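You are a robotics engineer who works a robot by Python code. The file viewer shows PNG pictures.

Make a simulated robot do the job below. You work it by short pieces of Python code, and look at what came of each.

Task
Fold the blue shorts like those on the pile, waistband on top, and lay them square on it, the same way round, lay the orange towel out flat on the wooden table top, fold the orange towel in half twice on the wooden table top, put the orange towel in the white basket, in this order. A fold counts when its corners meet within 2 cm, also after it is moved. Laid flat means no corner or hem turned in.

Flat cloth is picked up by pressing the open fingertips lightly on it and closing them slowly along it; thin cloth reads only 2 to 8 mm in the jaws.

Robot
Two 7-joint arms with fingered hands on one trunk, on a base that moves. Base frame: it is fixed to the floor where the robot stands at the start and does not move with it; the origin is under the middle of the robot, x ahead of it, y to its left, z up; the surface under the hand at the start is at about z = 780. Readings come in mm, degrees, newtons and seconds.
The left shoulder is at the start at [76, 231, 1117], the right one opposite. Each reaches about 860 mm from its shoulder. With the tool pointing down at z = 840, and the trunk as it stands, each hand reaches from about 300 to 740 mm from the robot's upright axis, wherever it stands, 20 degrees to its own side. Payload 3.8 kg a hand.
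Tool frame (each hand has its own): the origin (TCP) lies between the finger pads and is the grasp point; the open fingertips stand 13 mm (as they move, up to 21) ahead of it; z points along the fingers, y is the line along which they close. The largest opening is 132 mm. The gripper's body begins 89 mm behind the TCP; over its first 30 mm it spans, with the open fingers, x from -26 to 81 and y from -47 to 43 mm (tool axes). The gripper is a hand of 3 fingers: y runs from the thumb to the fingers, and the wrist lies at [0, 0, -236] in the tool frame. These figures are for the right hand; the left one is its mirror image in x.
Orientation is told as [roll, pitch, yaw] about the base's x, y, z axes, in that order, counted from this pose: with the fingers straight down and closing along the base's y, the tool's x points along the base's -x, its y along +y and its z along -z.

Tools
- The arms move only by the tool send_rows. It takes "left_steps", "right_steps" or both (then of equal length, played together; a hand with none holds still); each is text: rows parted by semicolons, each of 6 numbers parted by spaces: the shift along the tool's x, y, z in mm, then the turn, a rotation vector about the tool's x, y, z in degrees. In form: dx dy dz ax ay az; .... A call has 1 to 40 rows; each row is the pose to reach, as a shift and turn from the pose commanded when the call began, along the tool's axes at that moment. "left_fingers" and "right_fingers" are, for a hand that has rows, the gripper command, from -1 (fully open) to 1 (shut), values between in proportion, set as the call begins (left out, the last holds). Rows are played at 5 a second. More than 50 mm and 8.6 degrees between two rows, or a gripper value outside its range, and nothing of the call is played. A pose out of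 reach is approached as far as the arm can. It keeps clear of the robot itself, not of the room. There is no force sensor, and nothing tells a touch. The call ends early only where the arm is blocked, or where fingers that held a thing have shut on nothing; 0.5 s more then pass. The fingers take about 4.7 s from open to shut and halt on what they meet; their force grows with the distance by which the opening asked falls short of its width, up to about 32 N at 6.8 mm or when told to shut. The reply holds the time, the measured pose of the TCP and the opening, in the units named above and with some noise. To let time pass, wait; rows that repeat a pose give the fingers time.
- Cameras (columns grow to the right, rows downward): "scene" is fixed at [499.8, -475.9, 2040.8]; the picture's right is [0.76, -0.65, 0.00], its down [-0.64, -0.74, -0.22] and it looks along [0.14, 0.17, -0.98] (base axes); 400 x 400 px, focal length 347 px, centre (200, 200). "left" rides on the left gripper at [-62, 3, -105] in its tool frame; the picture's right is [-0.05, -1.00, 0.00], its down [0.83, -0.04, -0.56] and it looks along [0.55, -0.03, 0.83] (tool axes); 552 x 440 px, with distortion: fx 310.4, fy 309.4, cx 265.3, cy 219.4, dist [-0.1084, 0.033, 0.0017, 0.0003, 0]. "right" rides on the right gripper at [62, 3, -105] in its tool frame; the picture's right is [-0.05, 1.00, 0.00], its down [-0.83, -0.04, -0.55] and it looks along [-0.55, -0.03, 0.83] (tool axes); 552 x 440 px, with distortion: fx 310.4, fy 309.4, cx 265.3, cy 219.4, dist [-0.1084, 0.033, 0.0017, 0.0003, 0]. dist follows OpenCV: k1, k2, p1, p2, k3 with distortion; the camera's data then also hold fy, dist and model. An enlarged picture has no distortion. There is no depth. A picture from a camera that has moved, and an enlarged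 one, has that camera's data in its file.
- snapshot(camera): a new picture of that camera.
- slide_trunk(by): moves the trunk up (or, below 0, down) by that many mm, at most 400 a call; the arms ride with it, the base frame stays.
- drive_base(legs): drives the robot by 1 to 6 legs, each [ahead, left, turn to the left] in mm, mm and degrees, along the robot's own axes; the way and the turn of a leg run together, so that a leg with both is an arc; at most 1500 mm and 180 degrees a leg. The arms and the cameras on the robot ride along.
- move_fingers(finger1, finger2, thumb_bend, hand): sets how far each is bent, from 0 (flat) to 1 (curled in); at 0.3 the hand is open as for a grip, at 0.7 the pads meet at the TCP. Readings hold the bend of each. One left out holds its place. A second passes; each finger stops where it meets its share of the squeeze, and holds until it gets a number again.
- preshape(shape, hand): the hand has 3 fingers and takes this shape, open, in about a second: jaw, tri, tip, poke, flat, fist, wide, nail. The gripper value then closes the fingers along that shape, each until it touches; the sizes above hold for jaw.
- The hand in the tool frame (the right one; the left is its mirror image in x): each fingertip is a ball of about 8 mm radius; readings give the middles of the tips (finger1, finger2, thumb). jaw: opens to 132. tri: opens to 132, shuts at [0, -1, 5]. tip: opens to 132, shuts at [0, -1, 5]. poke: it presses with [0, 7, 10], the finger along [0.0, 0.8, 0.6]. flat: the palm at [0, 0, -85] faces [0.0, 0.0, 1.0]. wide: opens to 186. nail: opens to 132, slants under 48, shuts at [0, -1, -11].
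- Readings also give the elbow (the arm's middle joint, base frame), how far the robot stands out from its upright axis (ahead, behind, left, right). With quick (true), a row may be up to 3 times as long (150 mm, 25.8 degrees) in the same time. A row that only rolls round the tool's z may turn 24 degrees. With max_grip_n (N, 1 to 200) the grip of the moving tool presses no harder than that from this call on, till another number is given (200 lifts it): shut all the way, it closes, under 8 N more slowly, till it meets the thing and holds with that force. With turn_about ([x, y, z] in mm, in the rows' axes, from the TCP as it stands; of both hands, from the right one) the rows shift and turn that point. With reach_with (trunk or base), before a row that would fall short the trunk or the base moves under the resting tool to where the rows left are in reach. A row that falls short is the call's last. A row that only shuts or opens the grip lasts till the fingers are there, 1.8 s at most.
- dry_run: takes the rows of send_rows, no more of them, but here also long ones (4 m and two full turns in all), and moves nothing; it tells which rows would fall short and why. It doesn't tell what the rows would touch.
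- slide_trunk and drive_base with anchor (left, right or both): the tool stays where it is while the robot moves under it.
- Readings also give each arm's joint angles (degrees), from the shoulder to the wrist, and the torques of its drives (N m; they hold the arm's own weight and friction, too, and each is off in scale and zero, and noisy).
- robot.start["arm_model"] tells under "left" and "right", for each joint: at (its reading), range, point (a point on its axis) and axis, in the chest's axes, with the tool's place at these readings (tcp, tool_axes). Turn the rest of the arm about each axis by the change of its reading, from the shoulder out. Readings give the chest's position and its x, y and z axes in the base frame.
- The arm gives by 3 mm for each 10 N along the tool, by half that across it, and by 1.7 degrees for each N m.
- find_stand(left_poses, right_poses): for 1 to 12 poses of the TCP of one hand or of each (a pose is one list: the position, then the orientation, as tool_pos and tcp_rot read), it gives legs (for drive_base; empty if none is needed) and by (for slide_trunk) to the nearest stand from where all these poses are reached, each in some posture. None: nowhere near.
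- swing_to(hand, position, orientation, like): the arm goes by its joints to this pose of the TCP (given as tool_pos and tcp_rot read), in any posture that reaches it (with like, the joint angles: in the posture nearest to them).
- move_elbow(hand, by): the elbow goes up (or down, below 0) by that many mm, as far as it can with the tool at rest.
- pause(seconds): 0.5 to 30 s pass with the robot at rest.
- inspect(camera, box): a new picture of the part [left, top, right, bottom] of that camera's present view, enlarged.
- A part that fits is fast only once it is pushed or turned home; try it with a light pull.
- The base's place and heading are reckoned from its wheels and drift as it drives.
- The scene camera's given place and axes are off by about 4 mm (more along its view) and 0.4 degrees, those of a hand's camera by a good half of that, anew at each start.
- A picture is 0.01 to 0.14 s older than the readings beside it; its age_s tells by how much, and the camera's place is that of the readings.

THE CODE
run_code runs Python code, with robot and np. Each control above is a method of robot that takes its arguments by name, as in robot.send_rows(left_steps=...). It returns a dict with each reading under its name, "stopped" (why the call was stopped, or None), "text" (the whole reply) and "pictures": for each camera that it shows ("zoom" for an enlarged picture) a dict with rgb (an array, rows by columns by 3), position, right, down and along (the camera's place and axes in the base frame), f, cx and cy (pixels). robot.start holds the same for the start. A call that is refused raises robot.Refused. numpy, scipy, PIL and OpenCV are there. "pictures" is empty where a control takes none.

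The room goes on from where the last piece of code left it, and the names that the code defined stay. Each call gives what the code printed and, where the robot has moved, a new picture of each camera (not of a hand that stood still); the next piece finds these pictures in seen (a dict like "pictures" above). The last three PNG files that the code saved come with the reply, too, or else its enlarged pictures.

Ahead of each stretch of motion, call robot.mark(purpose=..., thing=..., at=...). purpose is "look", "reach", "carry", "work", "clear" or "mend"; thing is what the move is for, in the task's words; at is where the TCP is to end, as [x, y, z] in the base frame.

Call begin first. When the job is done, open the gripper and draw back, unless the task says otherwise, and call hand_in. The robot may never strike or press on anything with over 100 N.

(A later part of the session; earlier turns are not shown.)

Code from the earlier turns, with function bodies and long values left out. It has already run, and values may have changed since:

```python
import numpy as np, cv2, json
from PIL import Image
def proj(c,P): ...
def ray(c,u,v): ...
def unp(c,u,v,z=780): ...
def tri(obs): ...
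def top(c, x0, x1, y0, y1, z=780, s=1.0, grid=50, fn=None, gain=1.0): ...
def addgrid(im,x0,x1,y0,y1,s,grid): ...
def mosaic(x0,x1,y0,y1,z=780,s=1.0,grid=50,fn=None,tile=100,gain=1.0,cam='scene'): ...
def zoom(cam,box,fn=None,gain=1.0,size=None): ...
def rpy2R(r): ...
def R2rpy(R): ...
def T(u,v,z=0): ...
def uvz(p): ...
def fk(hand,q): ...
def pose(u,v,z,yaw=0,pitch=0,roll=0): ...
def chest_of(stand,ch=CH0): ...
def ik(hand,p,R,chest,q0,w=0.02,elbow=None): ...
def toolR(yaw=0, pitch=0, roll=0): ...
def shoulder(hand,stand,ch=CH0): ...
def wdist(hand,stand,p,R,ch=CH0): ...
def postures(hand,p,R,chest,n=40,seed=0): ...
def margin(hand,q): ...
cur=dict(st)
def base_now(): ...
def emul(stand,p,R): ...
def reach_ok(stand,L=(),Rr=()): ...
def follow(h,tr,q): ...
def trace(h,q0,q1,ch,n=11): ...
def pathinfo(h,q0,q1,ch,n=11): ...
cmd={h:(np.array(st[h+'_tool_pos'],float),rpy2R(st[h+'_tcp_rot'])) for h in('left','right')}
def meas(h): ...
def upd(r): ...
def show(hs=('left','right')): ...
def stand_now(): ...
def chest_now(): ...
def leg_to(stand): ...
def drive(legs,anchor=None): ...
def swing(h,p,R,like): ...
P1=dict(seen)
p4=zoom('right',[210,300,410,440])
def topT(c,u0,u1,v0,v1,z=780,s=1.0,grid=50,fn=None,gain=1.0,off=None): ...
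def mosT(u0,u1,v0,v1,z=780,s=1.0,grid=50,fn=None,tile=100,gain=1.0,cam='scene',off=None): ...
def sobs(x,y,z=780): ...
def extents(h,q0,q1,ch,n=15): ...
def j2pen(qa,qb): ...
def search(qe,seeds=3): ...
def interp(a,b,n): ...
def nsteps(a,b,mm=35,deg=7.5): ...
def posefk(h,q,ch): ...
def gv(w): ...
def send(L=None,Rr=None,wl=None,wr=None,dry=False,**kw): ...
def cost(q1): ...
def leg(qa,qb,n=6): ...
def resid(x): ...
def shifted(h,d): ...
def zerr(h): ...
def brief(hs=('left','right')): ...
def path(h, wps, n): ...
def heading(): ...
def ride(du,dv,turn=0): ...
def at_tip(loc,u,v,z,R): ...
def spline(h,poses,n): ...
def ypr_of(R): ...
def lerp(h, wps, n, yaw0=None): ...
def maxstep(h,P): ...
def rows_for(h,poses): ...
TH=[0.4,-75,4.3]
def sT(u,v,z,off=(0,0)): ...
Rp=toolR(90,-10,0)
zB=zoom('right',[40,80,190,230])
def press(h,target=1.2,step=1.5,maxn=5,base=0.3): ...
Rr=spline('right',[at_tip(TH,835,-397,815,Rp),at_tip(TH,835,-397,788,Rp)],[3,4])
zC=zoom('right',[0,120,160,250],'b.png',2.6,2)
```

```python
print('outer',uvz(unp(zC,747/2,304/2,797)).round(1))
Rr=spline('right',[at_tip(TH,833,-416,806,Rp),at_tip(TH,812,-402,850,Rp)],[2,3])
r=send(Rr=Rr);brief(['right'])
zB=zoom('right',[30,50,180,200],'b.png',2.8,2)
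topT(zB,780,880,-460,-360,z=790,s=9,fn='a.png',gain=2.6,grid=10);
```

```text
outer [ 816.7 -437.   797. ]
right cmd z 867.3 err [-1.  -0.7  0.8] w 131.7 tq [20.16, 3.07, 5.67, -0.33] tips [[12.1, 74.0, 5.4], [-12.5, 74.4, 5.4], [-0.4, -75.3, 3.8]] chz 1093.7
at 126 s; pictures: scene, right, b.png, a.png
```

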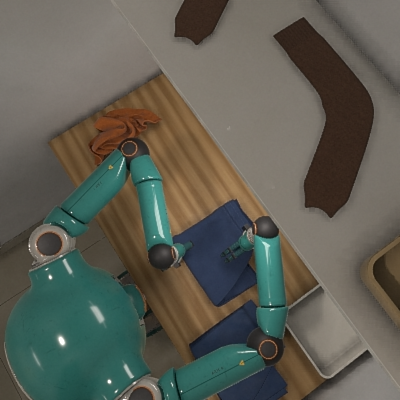

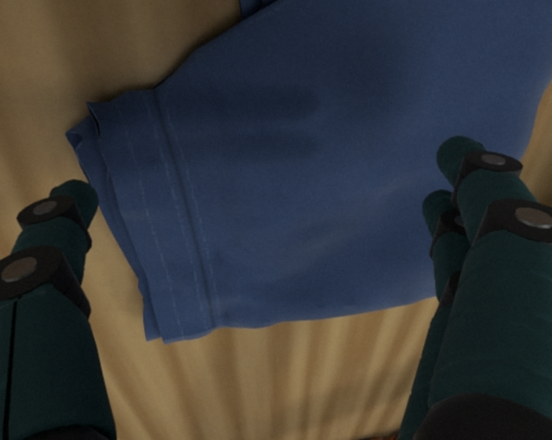

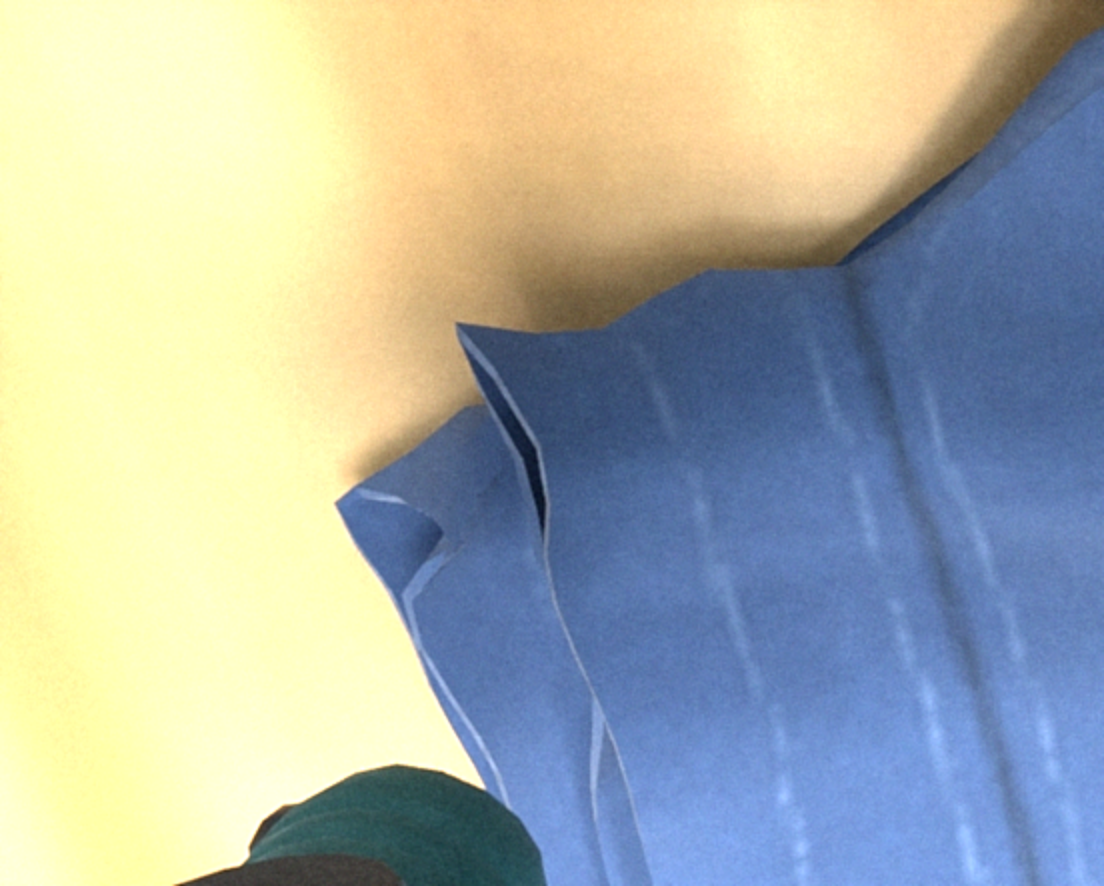

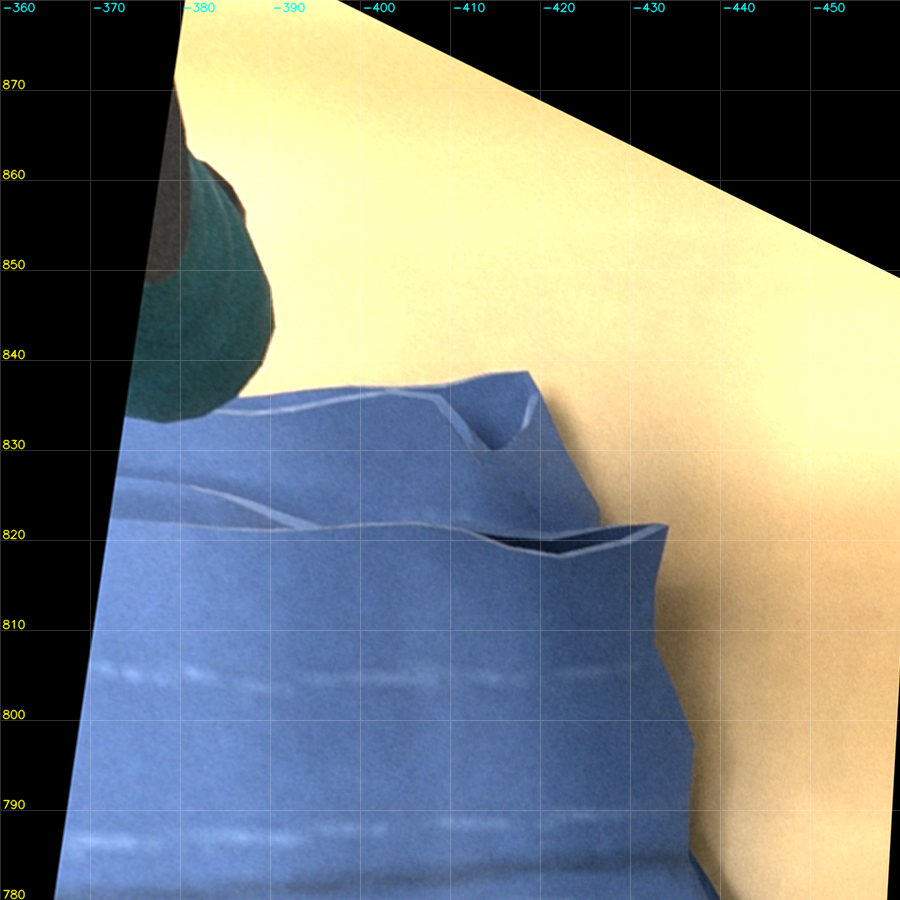

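```python
# basket rim from the first right-camera view and the scene
Image.fromarray(p4['rgb']).resize((1104,886),Image.BICUBIC).save('a.png')
c1=P1['right']
for n,px,uvs in [('near-left rim',(337,345),(712,-672)),]:
    print(n,uvz(tri([(c1,*px),sT(*uvs,790)])[0]).round())
def elbow_at(hand,stand,p,R,swiv):
    S_=shoulder(hand,stand);W=p-236*R[:,2];d=np.linalg.norm(W-S_);a=(W-S_)/d
    if d>615: return None,d
    x=(322**2-300**2+d*d)/(2*d);r=np.sqrt(322**2-x*x)
    dn=np.array([0,0,-1.])+a[2]*a;dn/=np.linalg.norm(dn);out=np.cross(a,dn)*(1 if hand=='left' else -1)
    s=np.radians(swiv);return uvz(S_+a*x+r*(dn*np.cos(s)+out*np.sin(s))),d
trR=[(T(665,-790,1085),toolR(90,15,0)),(T(580,-790,990),toolR(90,18,0)),(T(405,-790,835),toolR(90,22,0))]
trL=[(T(665,-625,1085),toolR(90,15,0)),(T(580,-625,990),toolR(90,18,0)),(T(405,-625,835),toolR(90,22,0))]
res=[]
for u0 in (40,80,120,160):
  for v0 in range(-560,-200,40):
    for hd in range(-60,1,10):
        s=(u0,v0,hd);ok=True;worst=0;dm=[]
        for x in trR:
            e,d=elbow_at('right',s,*x,90);dm.append(round(d))
            if e is None or d>590: ok=False;break
            worst=min(worst,e[1])
        dl=[round(wdist('left',s,*x)) for x in trL]
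        if ok and max(dl)<590 and min(dl)>260: res.append((round(worst),s,dm,dl,np.round(emul(s,*trL[2])[:2]-base_now()[0][:2]).tolist()))
res.sort(reverse=True)
for r_ in res[:12]: print(r_)
print(elbow_at('right',stand_now(),*meas('right'),90),uvz(cur['right_elbow']))
```

```text
near-left rim [ 704. -655.  857.]
(-959, (160, -400, -30), [590, 470, 282], [544, 464, 408], [314.0, -109.0])
(-965, (160, -400, -20), [550, 428, 242], [581, 501, 434], [291.0, -162.0])
(-998, (160, -440, -30), [580, 458, 262], [514, 430, 368], [298.0, -72.0])
(-1005, (160, -440, -10), [502, 377, 182], [588, 501, 418], [256.0, -170.0])
(-1008, (160, -440, -20), [541, 417, 220], [552, 467, 395], [281.0, -123.0])
(-1008, (120, -440, -20), [576, 454, 256], [575, 487, 399], [320.0, -113.0])
(-1033, (160, -480, -30), [574, 450, 248], [487, 396, 328], [282.0, -35.0])
(-1041, (120, -480, -20), [571, 446, 243], [549, 455, 360], [311.0, -74.0])
(-1046, (160, -480, -20), [535, 409, 205], [524, 434, 355], [272.0, -84.0])
(-1049, (120, -480, -10), [531, 405, 201], [586, 492, 388], [293.0, -127.0])
(-1051, (160, -480, -10), [496, 368, 164], [560, 469, 379], [253.0, -130.0])
(-1061, (160, -520, -30), [570, 446, 239], [461, 364, 289], [267.0, 1.0])
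(array([ 566.02386263, -613.83162421, 1093.58076925]), np.float64(565.0459653098866)) [ 598.42760802 -640.2718313  1102.        ]
at 126 s; pictures: a.png
```

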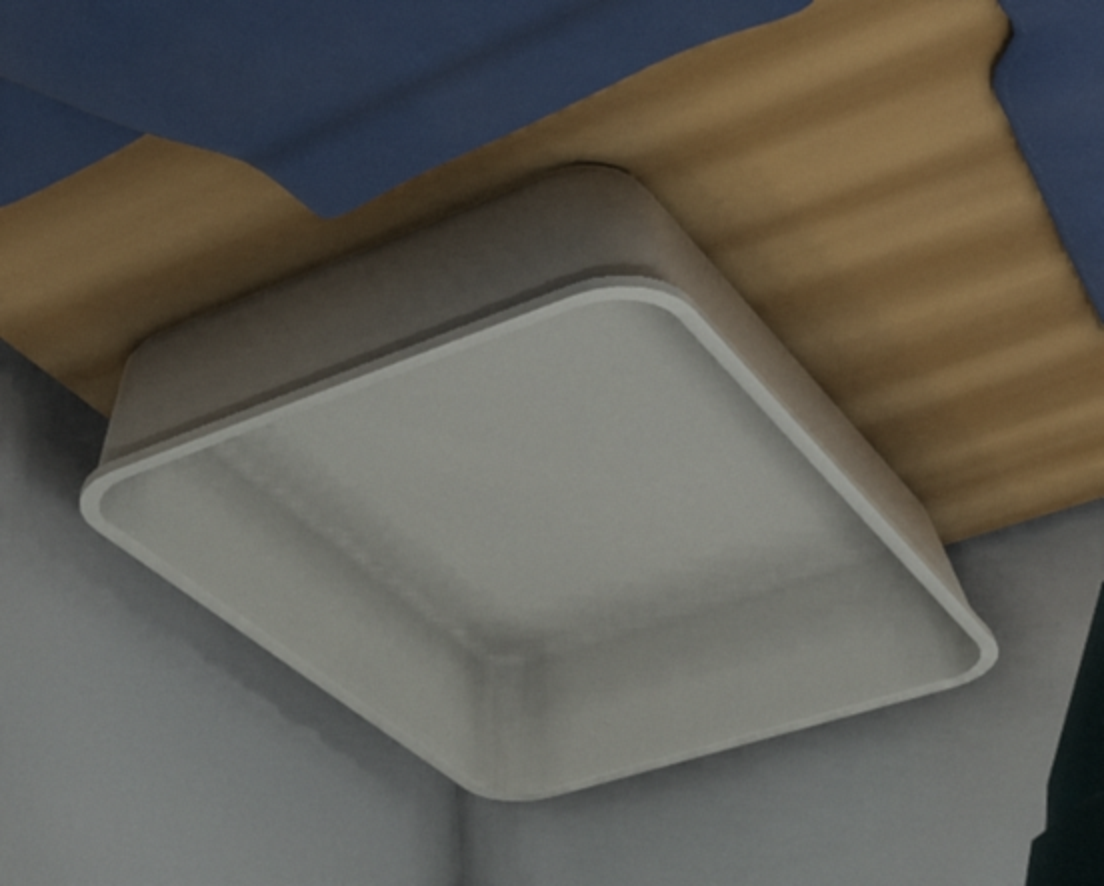

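```python
def trs(vR,vL,p0=50,p1=35,p2=20):
    f=lambda v:[(T(660,v,1095),toolR(90,p0,0)),(T(585,v,990),toolR(90,p1,0)),(T(405,v,835),toolR(90,p2,0))]
    return f(vL),f(vR)
trL,trR=trs(-780,-625)
res=[]
for u0 in (100,130,160,190):
  for v0 in range(-460,-200,20):
    for hd in range(-70,-24,5):
        s=(u0,v0,hd);ok=True;worst=0;dm=[]
        for x in trR:
            e,d=elbow_at('right',s,*x,95);dm.append(round(d))
            if e is None or d>585: ok=False;break
            worst=min(worst,e[1])
        dl=[round(wdist('left',s,*x)) for x in trL]
        if ok and max(dl)<590 and min(dl)>260: res.append((round(worst),s,dm,dl))
res.sort(reverse=True)
for u0 in (100,130,160,190):
    for r_ in [x for x in res if x[1][0]==u0][:3]: print(r_)
for s in [(130,-320,-45),(160,-300,-45),(160,-280,-40)]:
    ch=chest_of(s);print(s)
    for h,tr,q in(('right',trR,[110,45,-75,80,80,-70,-140]),('left',trL,[110,45,-75,110,80,-80,-50])):
        for q,e,pts in follow(h,[(ch,)+x for x in tr],np.array(q,float)): print('  ',h,q.round(),round(e,1),uvz(pts[3]).round())
```

```text
(-830, (100, -280, -35), [572, 533, 422], [573, 548, 515])
(-838, (100, -300, -40), [584, 544, 431], [536, 510, 478])
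(-850, (100, -300, -35), [563, 523, 410], [555, 530, 495])
(-802, (130, -260, -40), [578, 540, 434], [562, 540, 516])
(-812, (130, -260, -35), [557, 518, 414], [581, 559, 533])
(-822, (130, -280, -40), [568, 529, 421], [544, 521, 496])
(-782, (160, -240, -40), [565, 527, 428], [573, 553, 537])
(-791, (160, -260, -45), [575, 537, 434], [536, 515, 501])
(-802, (160, -260, -40), [554, 516, 413], [555, 534, 517])
(-750, (190, -220, -45), [575, 539, 445], [568, 550, 544])
(-758, (190, -240, -50), [584, 547, 450], [530, 511, 507])
(-759, (190, -220, -40), [554, 518, 424], [586, 568, 559])
(130, -320, -45)
   right [ 118.   43.  -63.   72.   84.  -57. -167.] 0.0 [ 193. -809. 1163.]
   right [ 113.   50.  -68.   85.   85.  -64. -162.] 0.0 [ 158. -833. 1141.]
   right [  99.   68.  -76.  114.   80.  -63. -155.] 0.0 [  42. -866. 1104.]
   left [ 136.   50.  -87.   97.   70. -111.  -68.] 0.0 [ 604. -354. 1248.]
   left [ 127.   46.  -83.  103.   79. -106.  -54.] 0.0 [ 612. -375. 1204.]
   left [115.  26. -84. 107.  79. -98. -29.] 0.0 [ 565. -454. 1106.]
(160, -300, -45)
   right [ 116.   49.  -62.   77.   85.  -57. -167.] 0.0 [ 194. -807. 1160.]
   right [ 111.   55.  -67.   89.   87.  -64. -164.] 0.0 [ 157. -826. 1139.]
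   right [  96.   74.  -75.  116.   81.  -62. -159.] 0.0 [  37. -847. 1108.]
   left [ 137.   44.  -87.   94.   72. -112.  -65.] 0.0 [ 616. -359. 1252.]
   left [ 128.   40.  -83.  100.   80. -107.  -52.] 0.0 [ 623. -382. 1204.]
   left [116.  20. -84. 101.  80. -98. -29.] 0.0 [ 567. -457. 1105.]
(160, -280, -40)
   right [ 114.   57.  -61.   81.   86.  -58. -168.] 0.0 [ 195. -805. 1158.]
   right [ 108.   64.  -66.   92.   88.  -64. -165.] 0.0 [ 157. -821. 1139.]
   right [  92.   83.  -74.  117.   83.  -59. -161.] 0.0 [  37. -834. 1119.]
   left [ 139.   34.  -88.   83.   71. -108.  -70.] 0.0 [ 587. -346. 1250.]
   left [ 130.   31.  -84.   89.   78. -104.  -58.] 0.0 [ 595. -365. 1202.]
   left [118.  12. -84.  91.  79. -97. -36.] 0.0 [ 543. -427. 1106.]
at 126 s; pictures: none, as the robot has not moved
```

```python
Dst=(160,-270,-40);chD=chest_of(Dst)
hovL=(T(548,-300,885),toolR(90,8,0));hovR=(T(548,-460,885),toolR(80,8,0))
trL=[hovL,(T(562,-300,797),toolR(90,8,0)),(T(620,-300,980),toolR(90,22,0)),(T(660,-320,1095),toolR(90,35,0)),(T(660,-470,1100),toolR(90,42,0)),(T(660,-625,1095),toolR(90,45,0)),(T(585,-625,990),toolR(90,35,0)),(T(405,-625,835),toolR(90,20,0))]
trR=[hovR,(T(562,-460,797),toolR(80,8,0)),(T(620,-460,980),toolR(80,22,0)),(T(660,-480,1095),toolR(80,35,0)),(T(660,-630,1100),toolR(80,44,0)),(T(660,-785,1095),toolR(80,50,0)),(T(585,-785,990),toolR(80,35,0)),(T(405,-785,835),toolR(80,20,0))]
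for h,tr in(('right',trR),('left',trL)):
    for q,e,pts in follow(h,[(chD,)+x for x in tr],np.array(cur[h+'_joint angles'])): print('  ',h,q.round(),round(e,1),uvz(pts[3]).round())
def as_now(stand,p,R):
    x=emul(stand,p,R);return np.array(x[:3]),rpy2R(x[3:])
gL=as_now(Dst,*hovL);gR=as_now(Dst,*hovR);print(uvz(gL[0]),uvz(gR[0]))
L=spline('left',[gL],[9]);Rr=spline('right',[gR],[9])
r=send(L=L,Rr=Rr,dry=True)
```

```text
right [ 115.   26.  -73.   99.   85.  -87. -113.] 0.0 [ 329. -694. 1113.]
   right [ 108.   22.  -80.   94.   77.  -80. -115.] 0.0 [ 334. -684. 1064.]
   right [ 122.   26.  -68.   92.   81.  -84. -116.] 0.0 [ 333. -680. 1159.]
   right [ 129.   29.  -63.   87.   80.  -81. -121.] 0.0 [ 319. -681. 1205.]
   right [ 119.   47.  -59.   91.   77.  -71. -136.] 0.0 [ 247. -763. 1173.]
   right [ 110.   55.  -54.   78.   84.  -61. -161.] 0.0 [ 200. -796. 1141.]
   right [ 103.   62.  -58.   90.   86.  -68. -158.] 0.0 [ 158. -813. 1120.]
   right [  86.   82.  -66.  115.   84.  -62. -155.] 0.0 [  31. -824. 1103.]
   left [  72.   69.  -32.  141.   90. -112.  -56.] 33.5 [ 683.  -78. 1033.]
   left [  51.   62.  -30.  141.   65. -112.  -66.] 18.0 [644. -45. 944.]
   left [  92.   84.  -38.  141.   94. -112.  -62.] 11.6 [ 679.  -51. 1138.]
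   left [ 134.   87.  -69.  134.   95. -112.  -68.] 0.0 [ 652.  -54. 1239.]
   left [ 138.   59.  -80.  114.   82. -112.  -63.] 0.0 [ 647. -209. 1261.]
   left [ 138.   33.  -86.   78.   74. -106.  -73.] 0.0 [ 584. -341. 1249.]
   left [ 131.   29.  -84.   86.   78. -104.  -59.] 0.0 [ 589. -361. 1202.]
   left [119.  11. -84.  88.  79. -96. -38.] 0.0 [ 537. -421. 1107.]
[ 510.71358749 -117.7072441   885.        ] [ 613.55960503 -240.27435499  885.        ]
left hand would fall short: row 5, 6, 7, 8, 9 (row 5: joint 4, 6 at its end (1 is at the shoulder); short by 12.0 mm and 2.0 degrees; another posture of the arm reaches the last pose; with reach_with the robot looks for a place from which the rows are in reach)
left fingertips at the last pose, as now bent (base frame): [[456.0, -185.0, 875.0], [469.0, -205.0, 875.0], [526.0, -153.0, 887.0]]
right fingertips at the last pose, as now bent (base frame): [[520.0, -348.0, 870.0], [510.0, -326.0, 869.0], [650.0, -279.0, 892.0]]
at 126 s; pictures: scene
```

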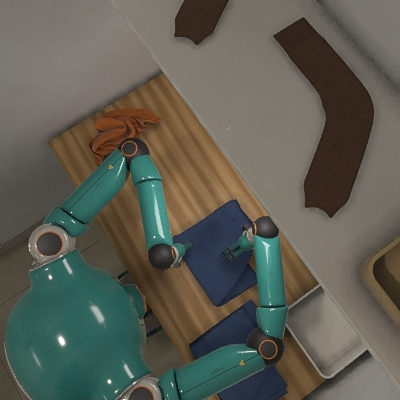

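```python
robot.mark(purpose='reach',thing='blue shorts',at=T(560,-462,865).tolist())
Rr=lerp('right',[(660,-435,880,86,0,0),(560,-462,865,80,8,0)],[3,4])
r=send(Rr=Rr,wr=52);show(['right'])
F={k:robot.snapshot(camera=k)['pictures'][k] for k in('left','right')}
mosT(500,880,-570,-200,z=795,s=2.6,fn='a.png',gain=1.8,tile=70,grid=20)
topT(F['left'],500,680,-560,-200,z=792,s=3,fn='b.png',gain=2,grid=20)
topT(F['right'],500,680,-560,-200,z=792,s=3,fn='c.png',gain=2,grid=20);
```

```text
t 128.3 stopped None base [154.0, -364.0, -6.5] chest [193.1, -368.5, 1094.4]
right uvz [ 559.6 -462.7  865. ] err [-0.4 -0.7  0. ] 0.3 w 48.3 q [104.0, 63.0, -73.0, 139.0, 83.0, -88.0, -70.0] elb [ 548. -760. 1117.]
   tips [[11.7, 31.5, 5.1], [-11.6, 30.5, 5.0], [0.2, -32.9, 4.8]] tq [14.17, 2.77, 4.7, -0.69, 0.05, 0.01, -0.01]
at 128 s; pictures: scene, right, a.png, b.png, c.png
```

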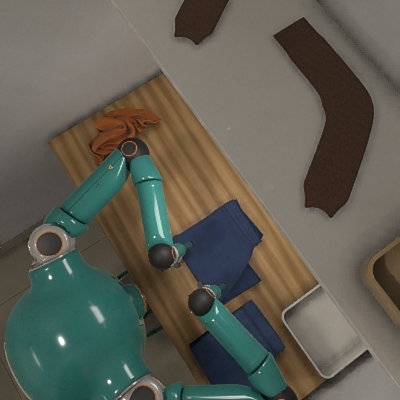

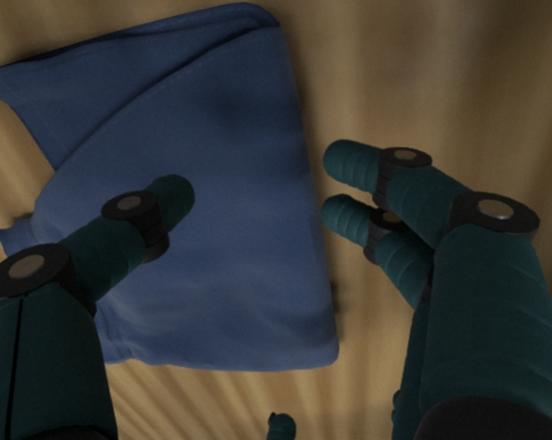

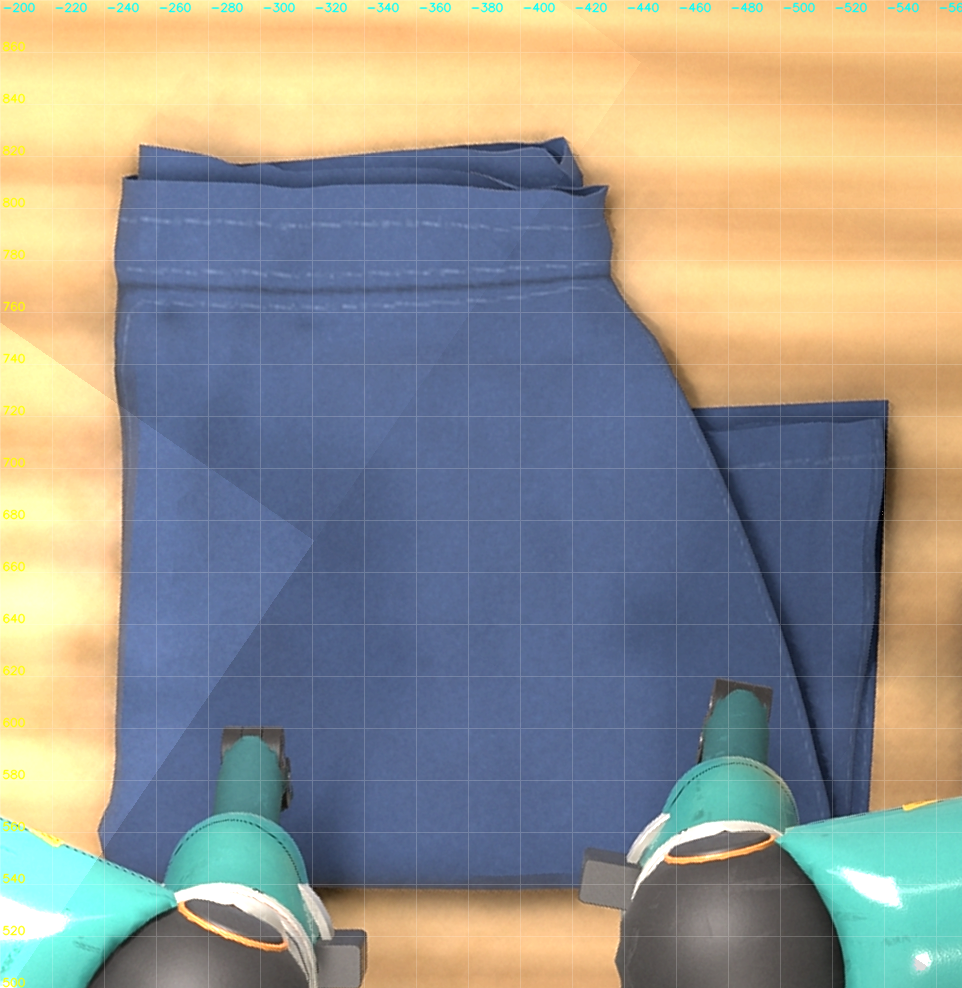

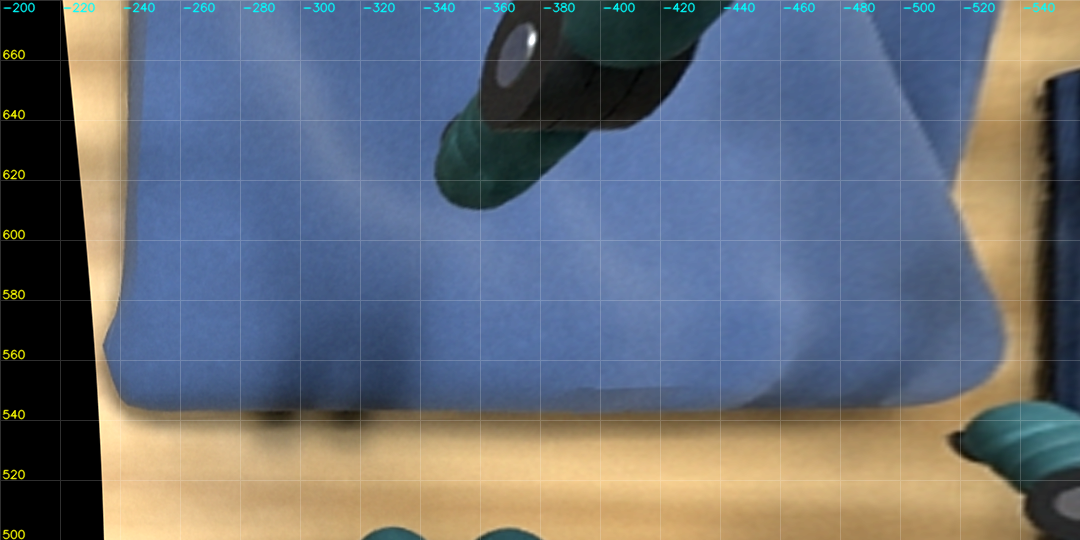

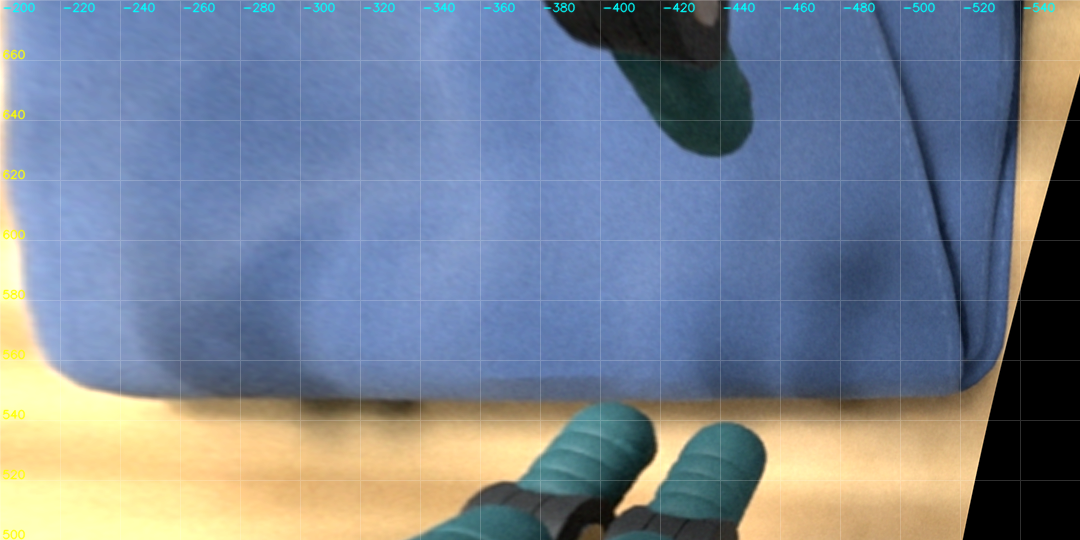

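```python
robot.mark(purpose='reach',thing='blue shorts',at=T(550,-300,796).tolist())
L=lerp('left',[(549,-300,830,90,10,0),(549,-300,796,90,10,0)],[4,5]);Rr=lerp('right',[(553,-462,830,80,10,0),(553,-462,796,80,10,0)],[4,5])
r=send(L=L,Rr=Rr,wl=46,wr=46);brief()
za=zoom('right',[150,60,400,300],'a.png',2.4,1.5);zb=zoom('left',[140,60,390,300],'b.png',2.2,1.5)
```

```text
left cmd z 796.0 err [-0.9  0.3  0.6] w 45.4 tq [13.08, 2.52, 5.4, 2.31] tips [[-11.6, 31.1, 5.1], [12.5, 31.0, 5.1], [0.1, -32.4, 4.0]] chz 1094.6
right cmd z 796.0 err [-1.   0.4  2.1] w 46.2 tq [12.34, 3.14, 3.56, 0.14] tips [[11.9, 29.4, 3.5], [-13.0, 30.9, 5.1], [-0.1, -31.8, 3.7]] chz 1094.6
at 131 s; pictures: scene, right, left, a.png, b.png
```

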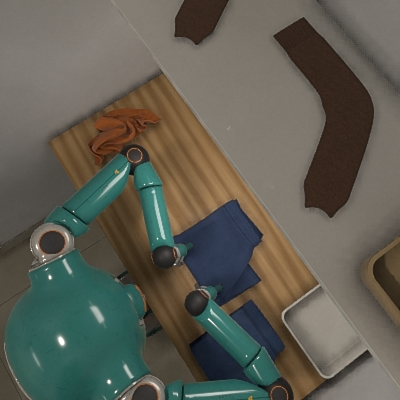

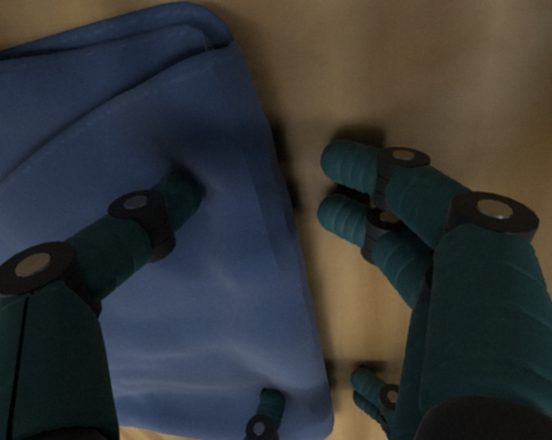

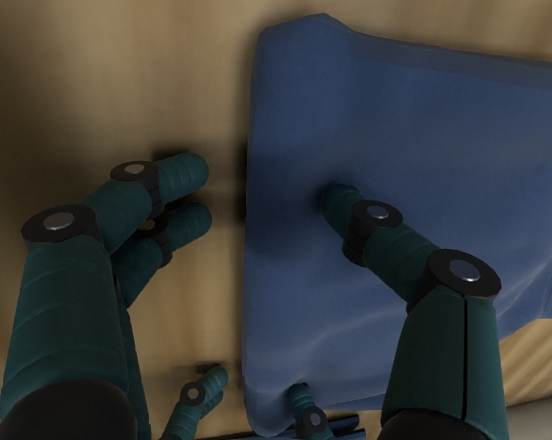

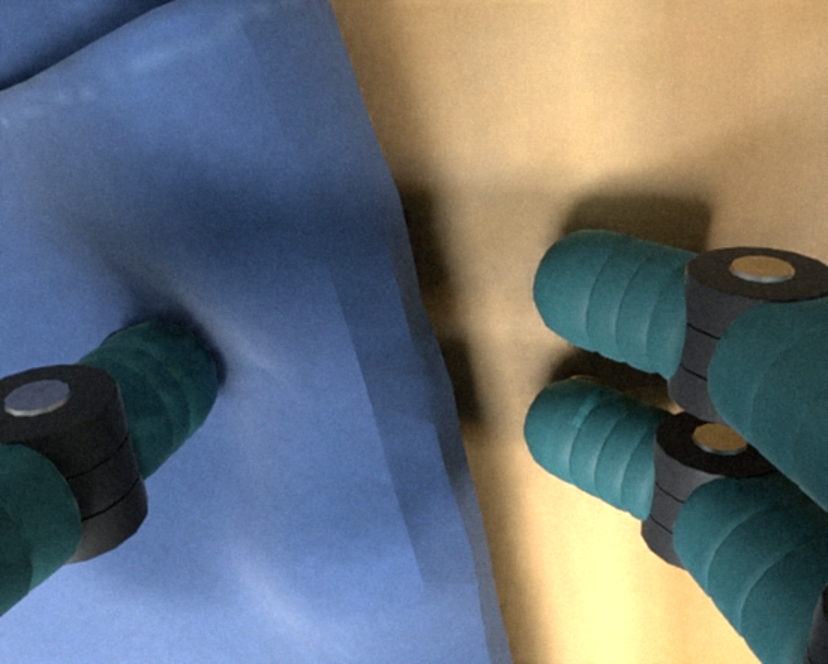

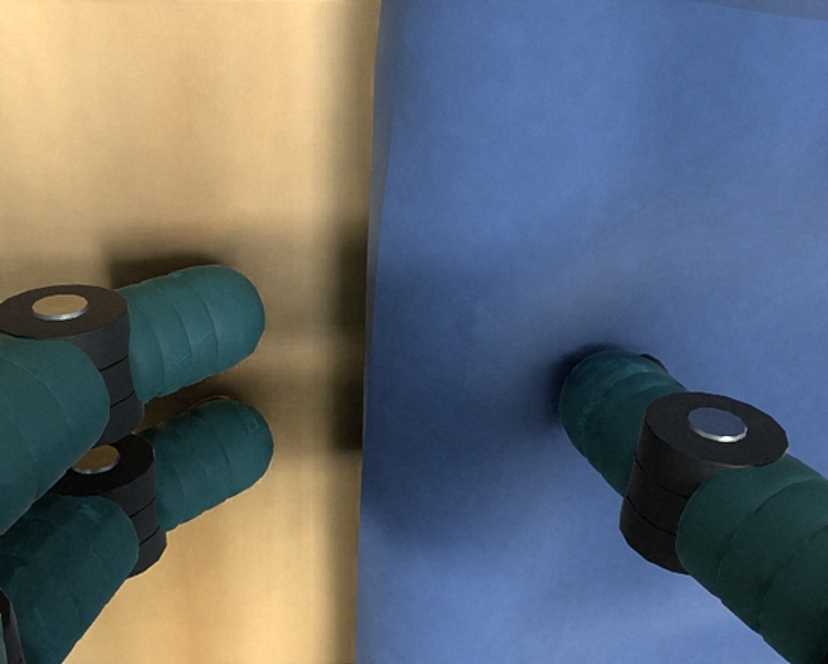

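```python
brief()
L=interp(cmd['left'],shifted('left',(16,0,-3.5)),6);Rr=interp(cmd['right'],shifted('right',(16,-2.5,-2)),6)
r=send(L=L+[L[-1]]*3,Rr=Rr+[Rr[-1]]*3,wl=0,wr=0);brief()
robot.mark(purpose='carry',thing='blue shorts',at=T(405,-625,835).tolist())
L=[shifted('left',(0,0,2))]*2+interp(shifted('left',(0,0,2)),shifted('left',(4,0,42)),4)
Rr=[shifted('right',(0,0,2.5))]*2+interp(shifted('right',(0,0,2.5)),shifted('right',(4,0,41)),4)
r=send(L=L,Rr=Rr);brief()
za=zoom('right',[120,0,400,330],'a.png',2.4,2);zb=zoom('left',[140,0,420,330],'b.png',2.2,2)
```

```text
left cmd z 796.0 err [-0.9  0.3  0.6] w 45.4 tq [13.08, 2.52, 5.4, 2.31] tips [[-11.6, 31.1, 5.1], [12.5, 31.0, 5.1], [0.1, -32.4, 4.0]] chz 1094.6
right cmd z 796.0 err [-1.   0.4  2.1] w 46.2 tq [12.34, 3.14, 3.56, 0.14] tips [[11.9, 29.4, 3.5], [-13.0, 30.9, 5.1], [-0.1, -31.8, 3.7]] chz 1094.6
left cmd z 792.5 err [-1.  -1.1  3.5] w 13.8 tq [11.95, 2.22, 3.85, 1.9] tips [[-11.8, 9.9, 4.1], [11.6, 9.2, 2.7], [0.1, -9.8, 1.0]] chz 1094.5
right cmd z 794.0 err [-1.6  0.9  2.9] w 12.0 tq [11.33, 3.1, 3.04, -0.34] tips [[12.1, 9.5, 5.7], [-11.3, 15.4, 6.0], [0.1, -19.9, 4.1]] chz 1094.5
left cmd z 834.5 err [ 0.1 -1.   0.6] w 13.5 tq [12.97, 3.5, 5.4, 1.13] tips [[-11.8, 9.9, 4.1], [11.6, 9.2, 2.7], [0.1, -9.8, 1.0]] chz 1094.6
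right cmd z 835.0 err [-0.8  1.6  0.1] w 10.5 tq [13.5, 4.1, 4.04, 0.31] tips [[11.6, 5.8, 3.7], [-12.0, 7.2, 2.9], [0.1, -13.5, 1.8]] chz 1094.6
at 135 s; pictures: scene, right, left, a.png, b.png
```

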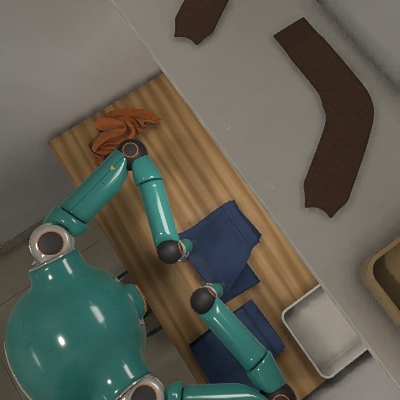

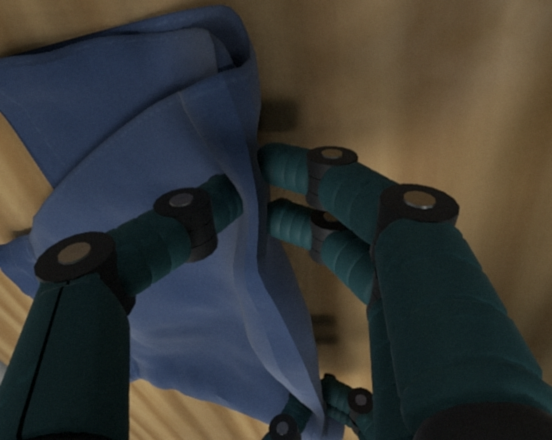

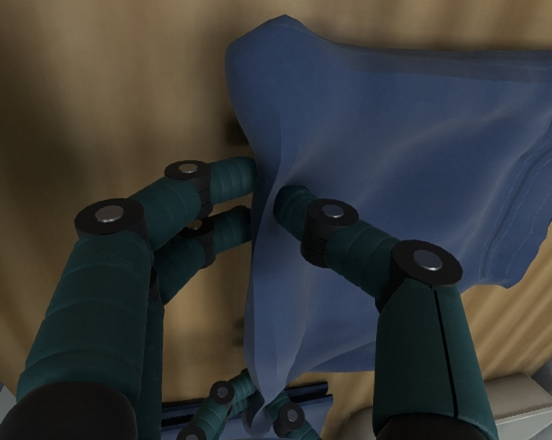

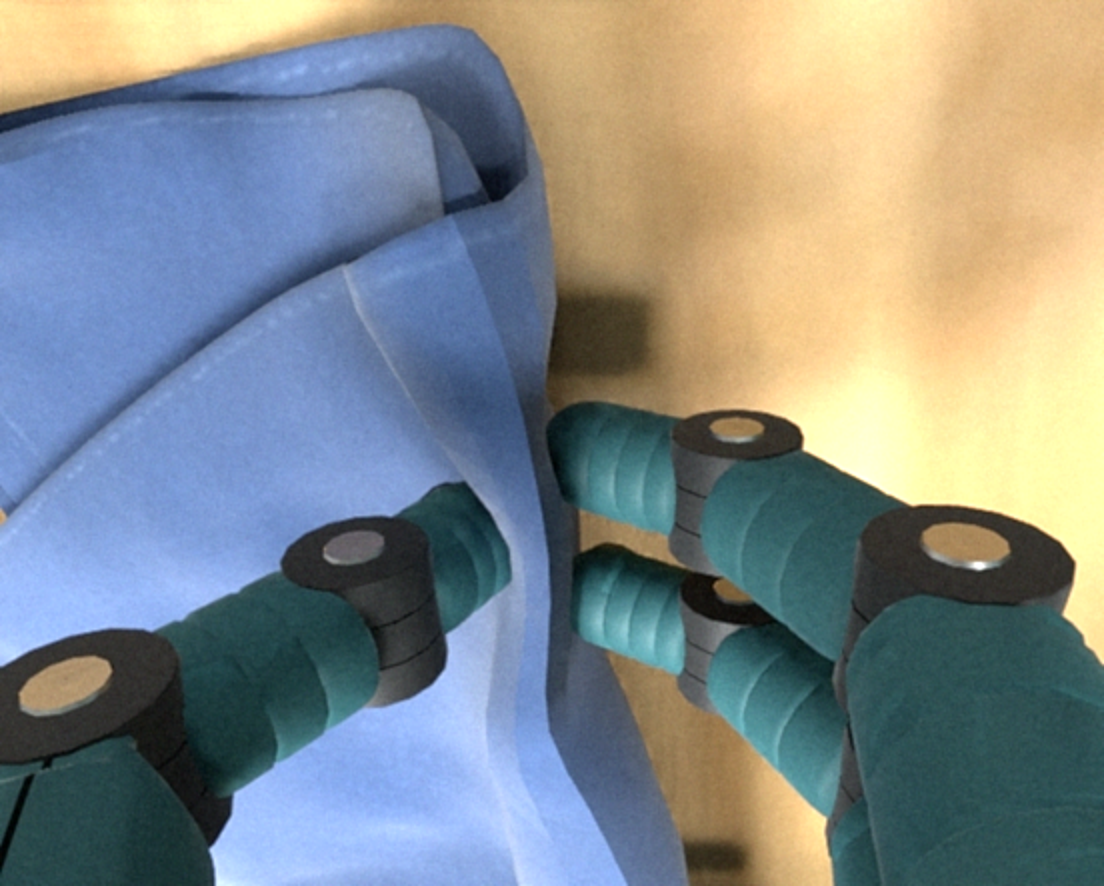

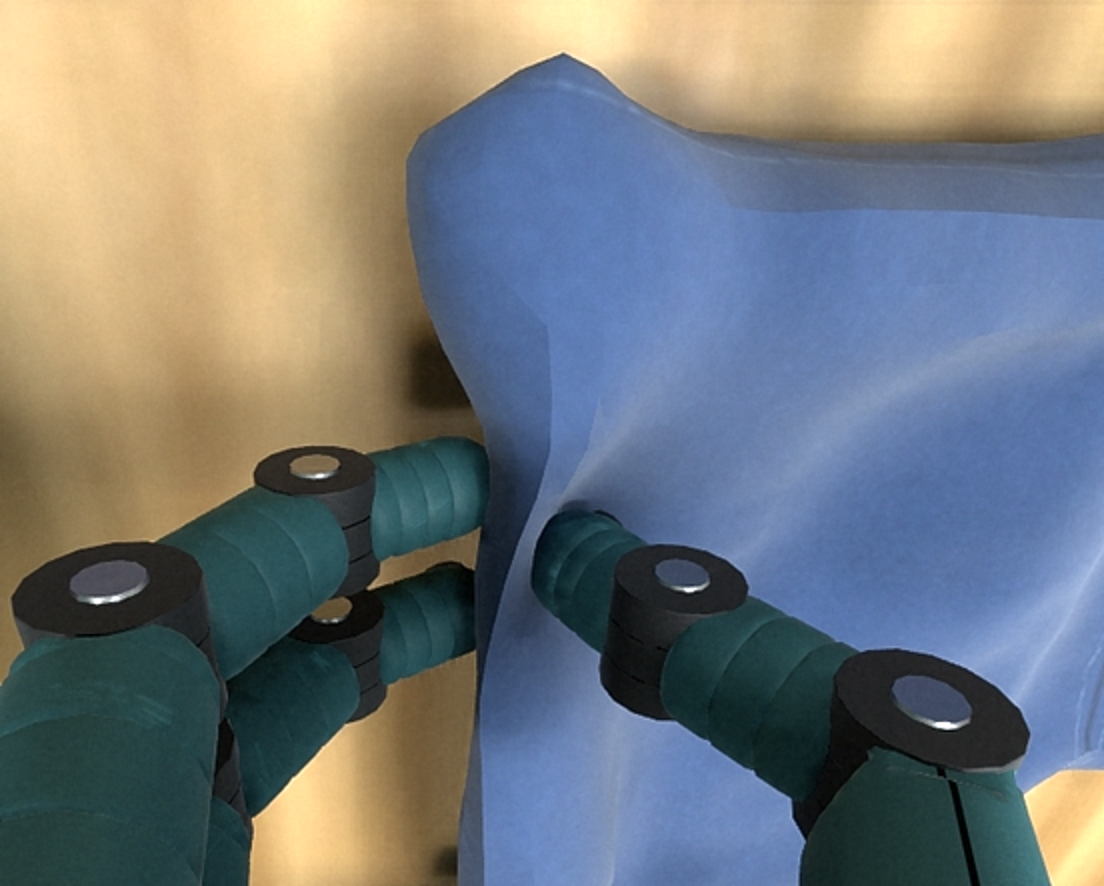

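```python
vl,vr=uvz(cmd['left'][0])[1],uvz(cmd['right'][0])[1]
L=lerp('left',[(610,vl,940,90,18,0),(660,vl,1040,90,28,0),(675,vl,1112,90,34,0)],[6,6,5]);Rr=lerp('right',[(614,vr,940,80,18,0),(664,vr,1040,80,28,0),(679,vr,1112,80,34,0)],[6,6,5])
r=send(L=L,Rr=Rr,dry=True)
if 'fall short' not in r['text']:
    r=send(L=L,Rr=Rr);show()
```

```text
every row is in reach
left fingertips at the last pose, as now bent (base frame): [[631.0, -362.0, 1104.0], [628.0, -386.0, 1104.0], [645.0, -376.0, 1118.0]]
right fingertips at the last pose, as now bent (base frame): [[615.0, -549.0, 1105.0], [619.0, -525.0, 1107.0], [632.0, -542.0, 1118.0]]
t 138.4 stopped None base [154.0, -363.9, -6.5] chest [193.0, -368.3, 1095.0]
left uvz [ 674.3 -301.2 1111.8] err [-0.7 -1.2 -0.2] 0.4 w 13.0 q [134.0, 54.0, -65.0, 116.0, 87.0, -100.0, -89.0] elb [ 552.   -8. 1251.]
   tips [[-11.9, 8.1, 4.2], [11.6, 9.5, 2.8], [-0.3, -12.9, 2.4]] tq [13.39, 2.77, 5.23, -1.31, -0.7, -1.01, 0.0]
right uvz [ 678.  -463.6 1111.4] err [-1.   0.9 -0.6] 0.3 w 10.7 q [128.0, 67.0, -61.0, 122.0, 89.0, -99.0, -86.0] elb [ 521. -753. 1233.]
   tips [[11.6, 5.8, 3.7], [-12.0, 7.2, 2.9], [0.1, -13.5, 1.8]] tq [14.29, 2.37, 4.33, -2.73, -0.6, -0.57, -0.05]
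at 138 s; pictures: scene, right, left
```

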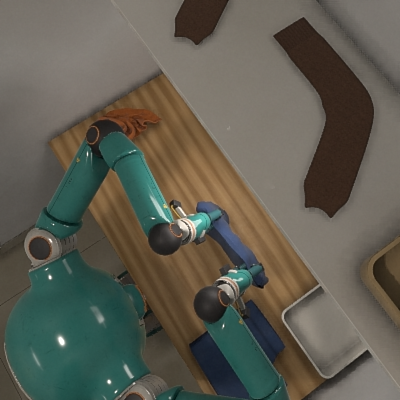

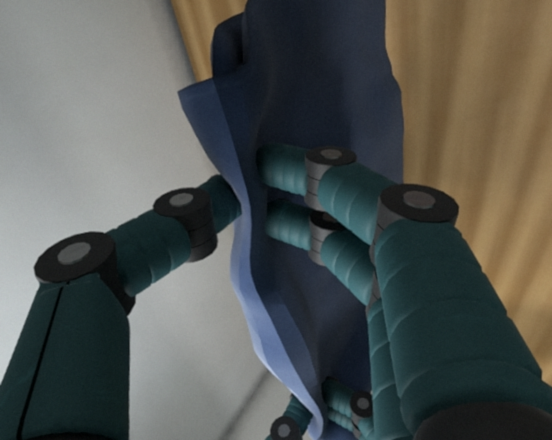

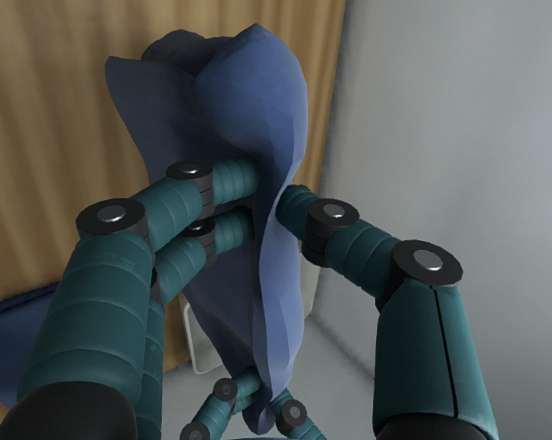

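```python
s=stand_now()
r=ride(Dst[0]-s[0],Dst[1]-s[1],Dst[2]-(heading()+6.5));show();print(stand_now(),ypr_of(cmd['left'][1]),ypr_of(cmd['right'][1]))
G={k:robot.snapshot(camera=k)['pictures'][k] for k in('left','right')}
topT(G['left'],330,900,-950,-350,z=815,s=1.6,fn='a.png',gain=2)
topT(G['right'],330,900,-950,-350,z=815,s=1.6,fn='b.png',gain=2);
```

```text
t 143.3 stopped None base [134.3, -291.5, -46.7] chest [157.8, -313.7, 1094.8]
left uvz [ 556.2 -545.9 1112.4] err [0. 0. 0.] 0.0 w 12.7 q [134.0, 54.0, -65.0, 116.0, 87.0, -100.0, -89.0] elb [ 652. -242. 1251.]
   tips [[-11.9, 8.1, 4.2], [11.6, 9.5, 2.8], [-0.9, -11.1, 1.3]] tq [12.99, 3.56, 5.54, -1.27, -0.71, -0.84, -0.04]
right uvz [ 454.4 -672.3 1111.6] err [0. 0. 0.] 0.0 w 10.7 q [128.0, 67.0, -61.0, 122.0, 88.0, -99.0, -87.0] elb [ 148. -792. 1233.]
   tips [[11.6, 5.8, 3.7], [-12.0, 7.2, 2.9], [0.1, -13.5, 1.8]] tq [14.09, 2.25, 4.51, -3.26, -0.56, -0.47, 0.04]
(np.float64(166.43543703071052), np.float64(-274.4230043206954), -40.2) (np.float64(44.31106043738971), np.float64(25.0750707146662), np.float64(-23.598029360519508)) (np.float64(34.722617291818615), np.float64(25.489324668028328), np.float64(-23.470523496906253))
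at 143 s; pictures: scene, right, left, a.png, b.png
```

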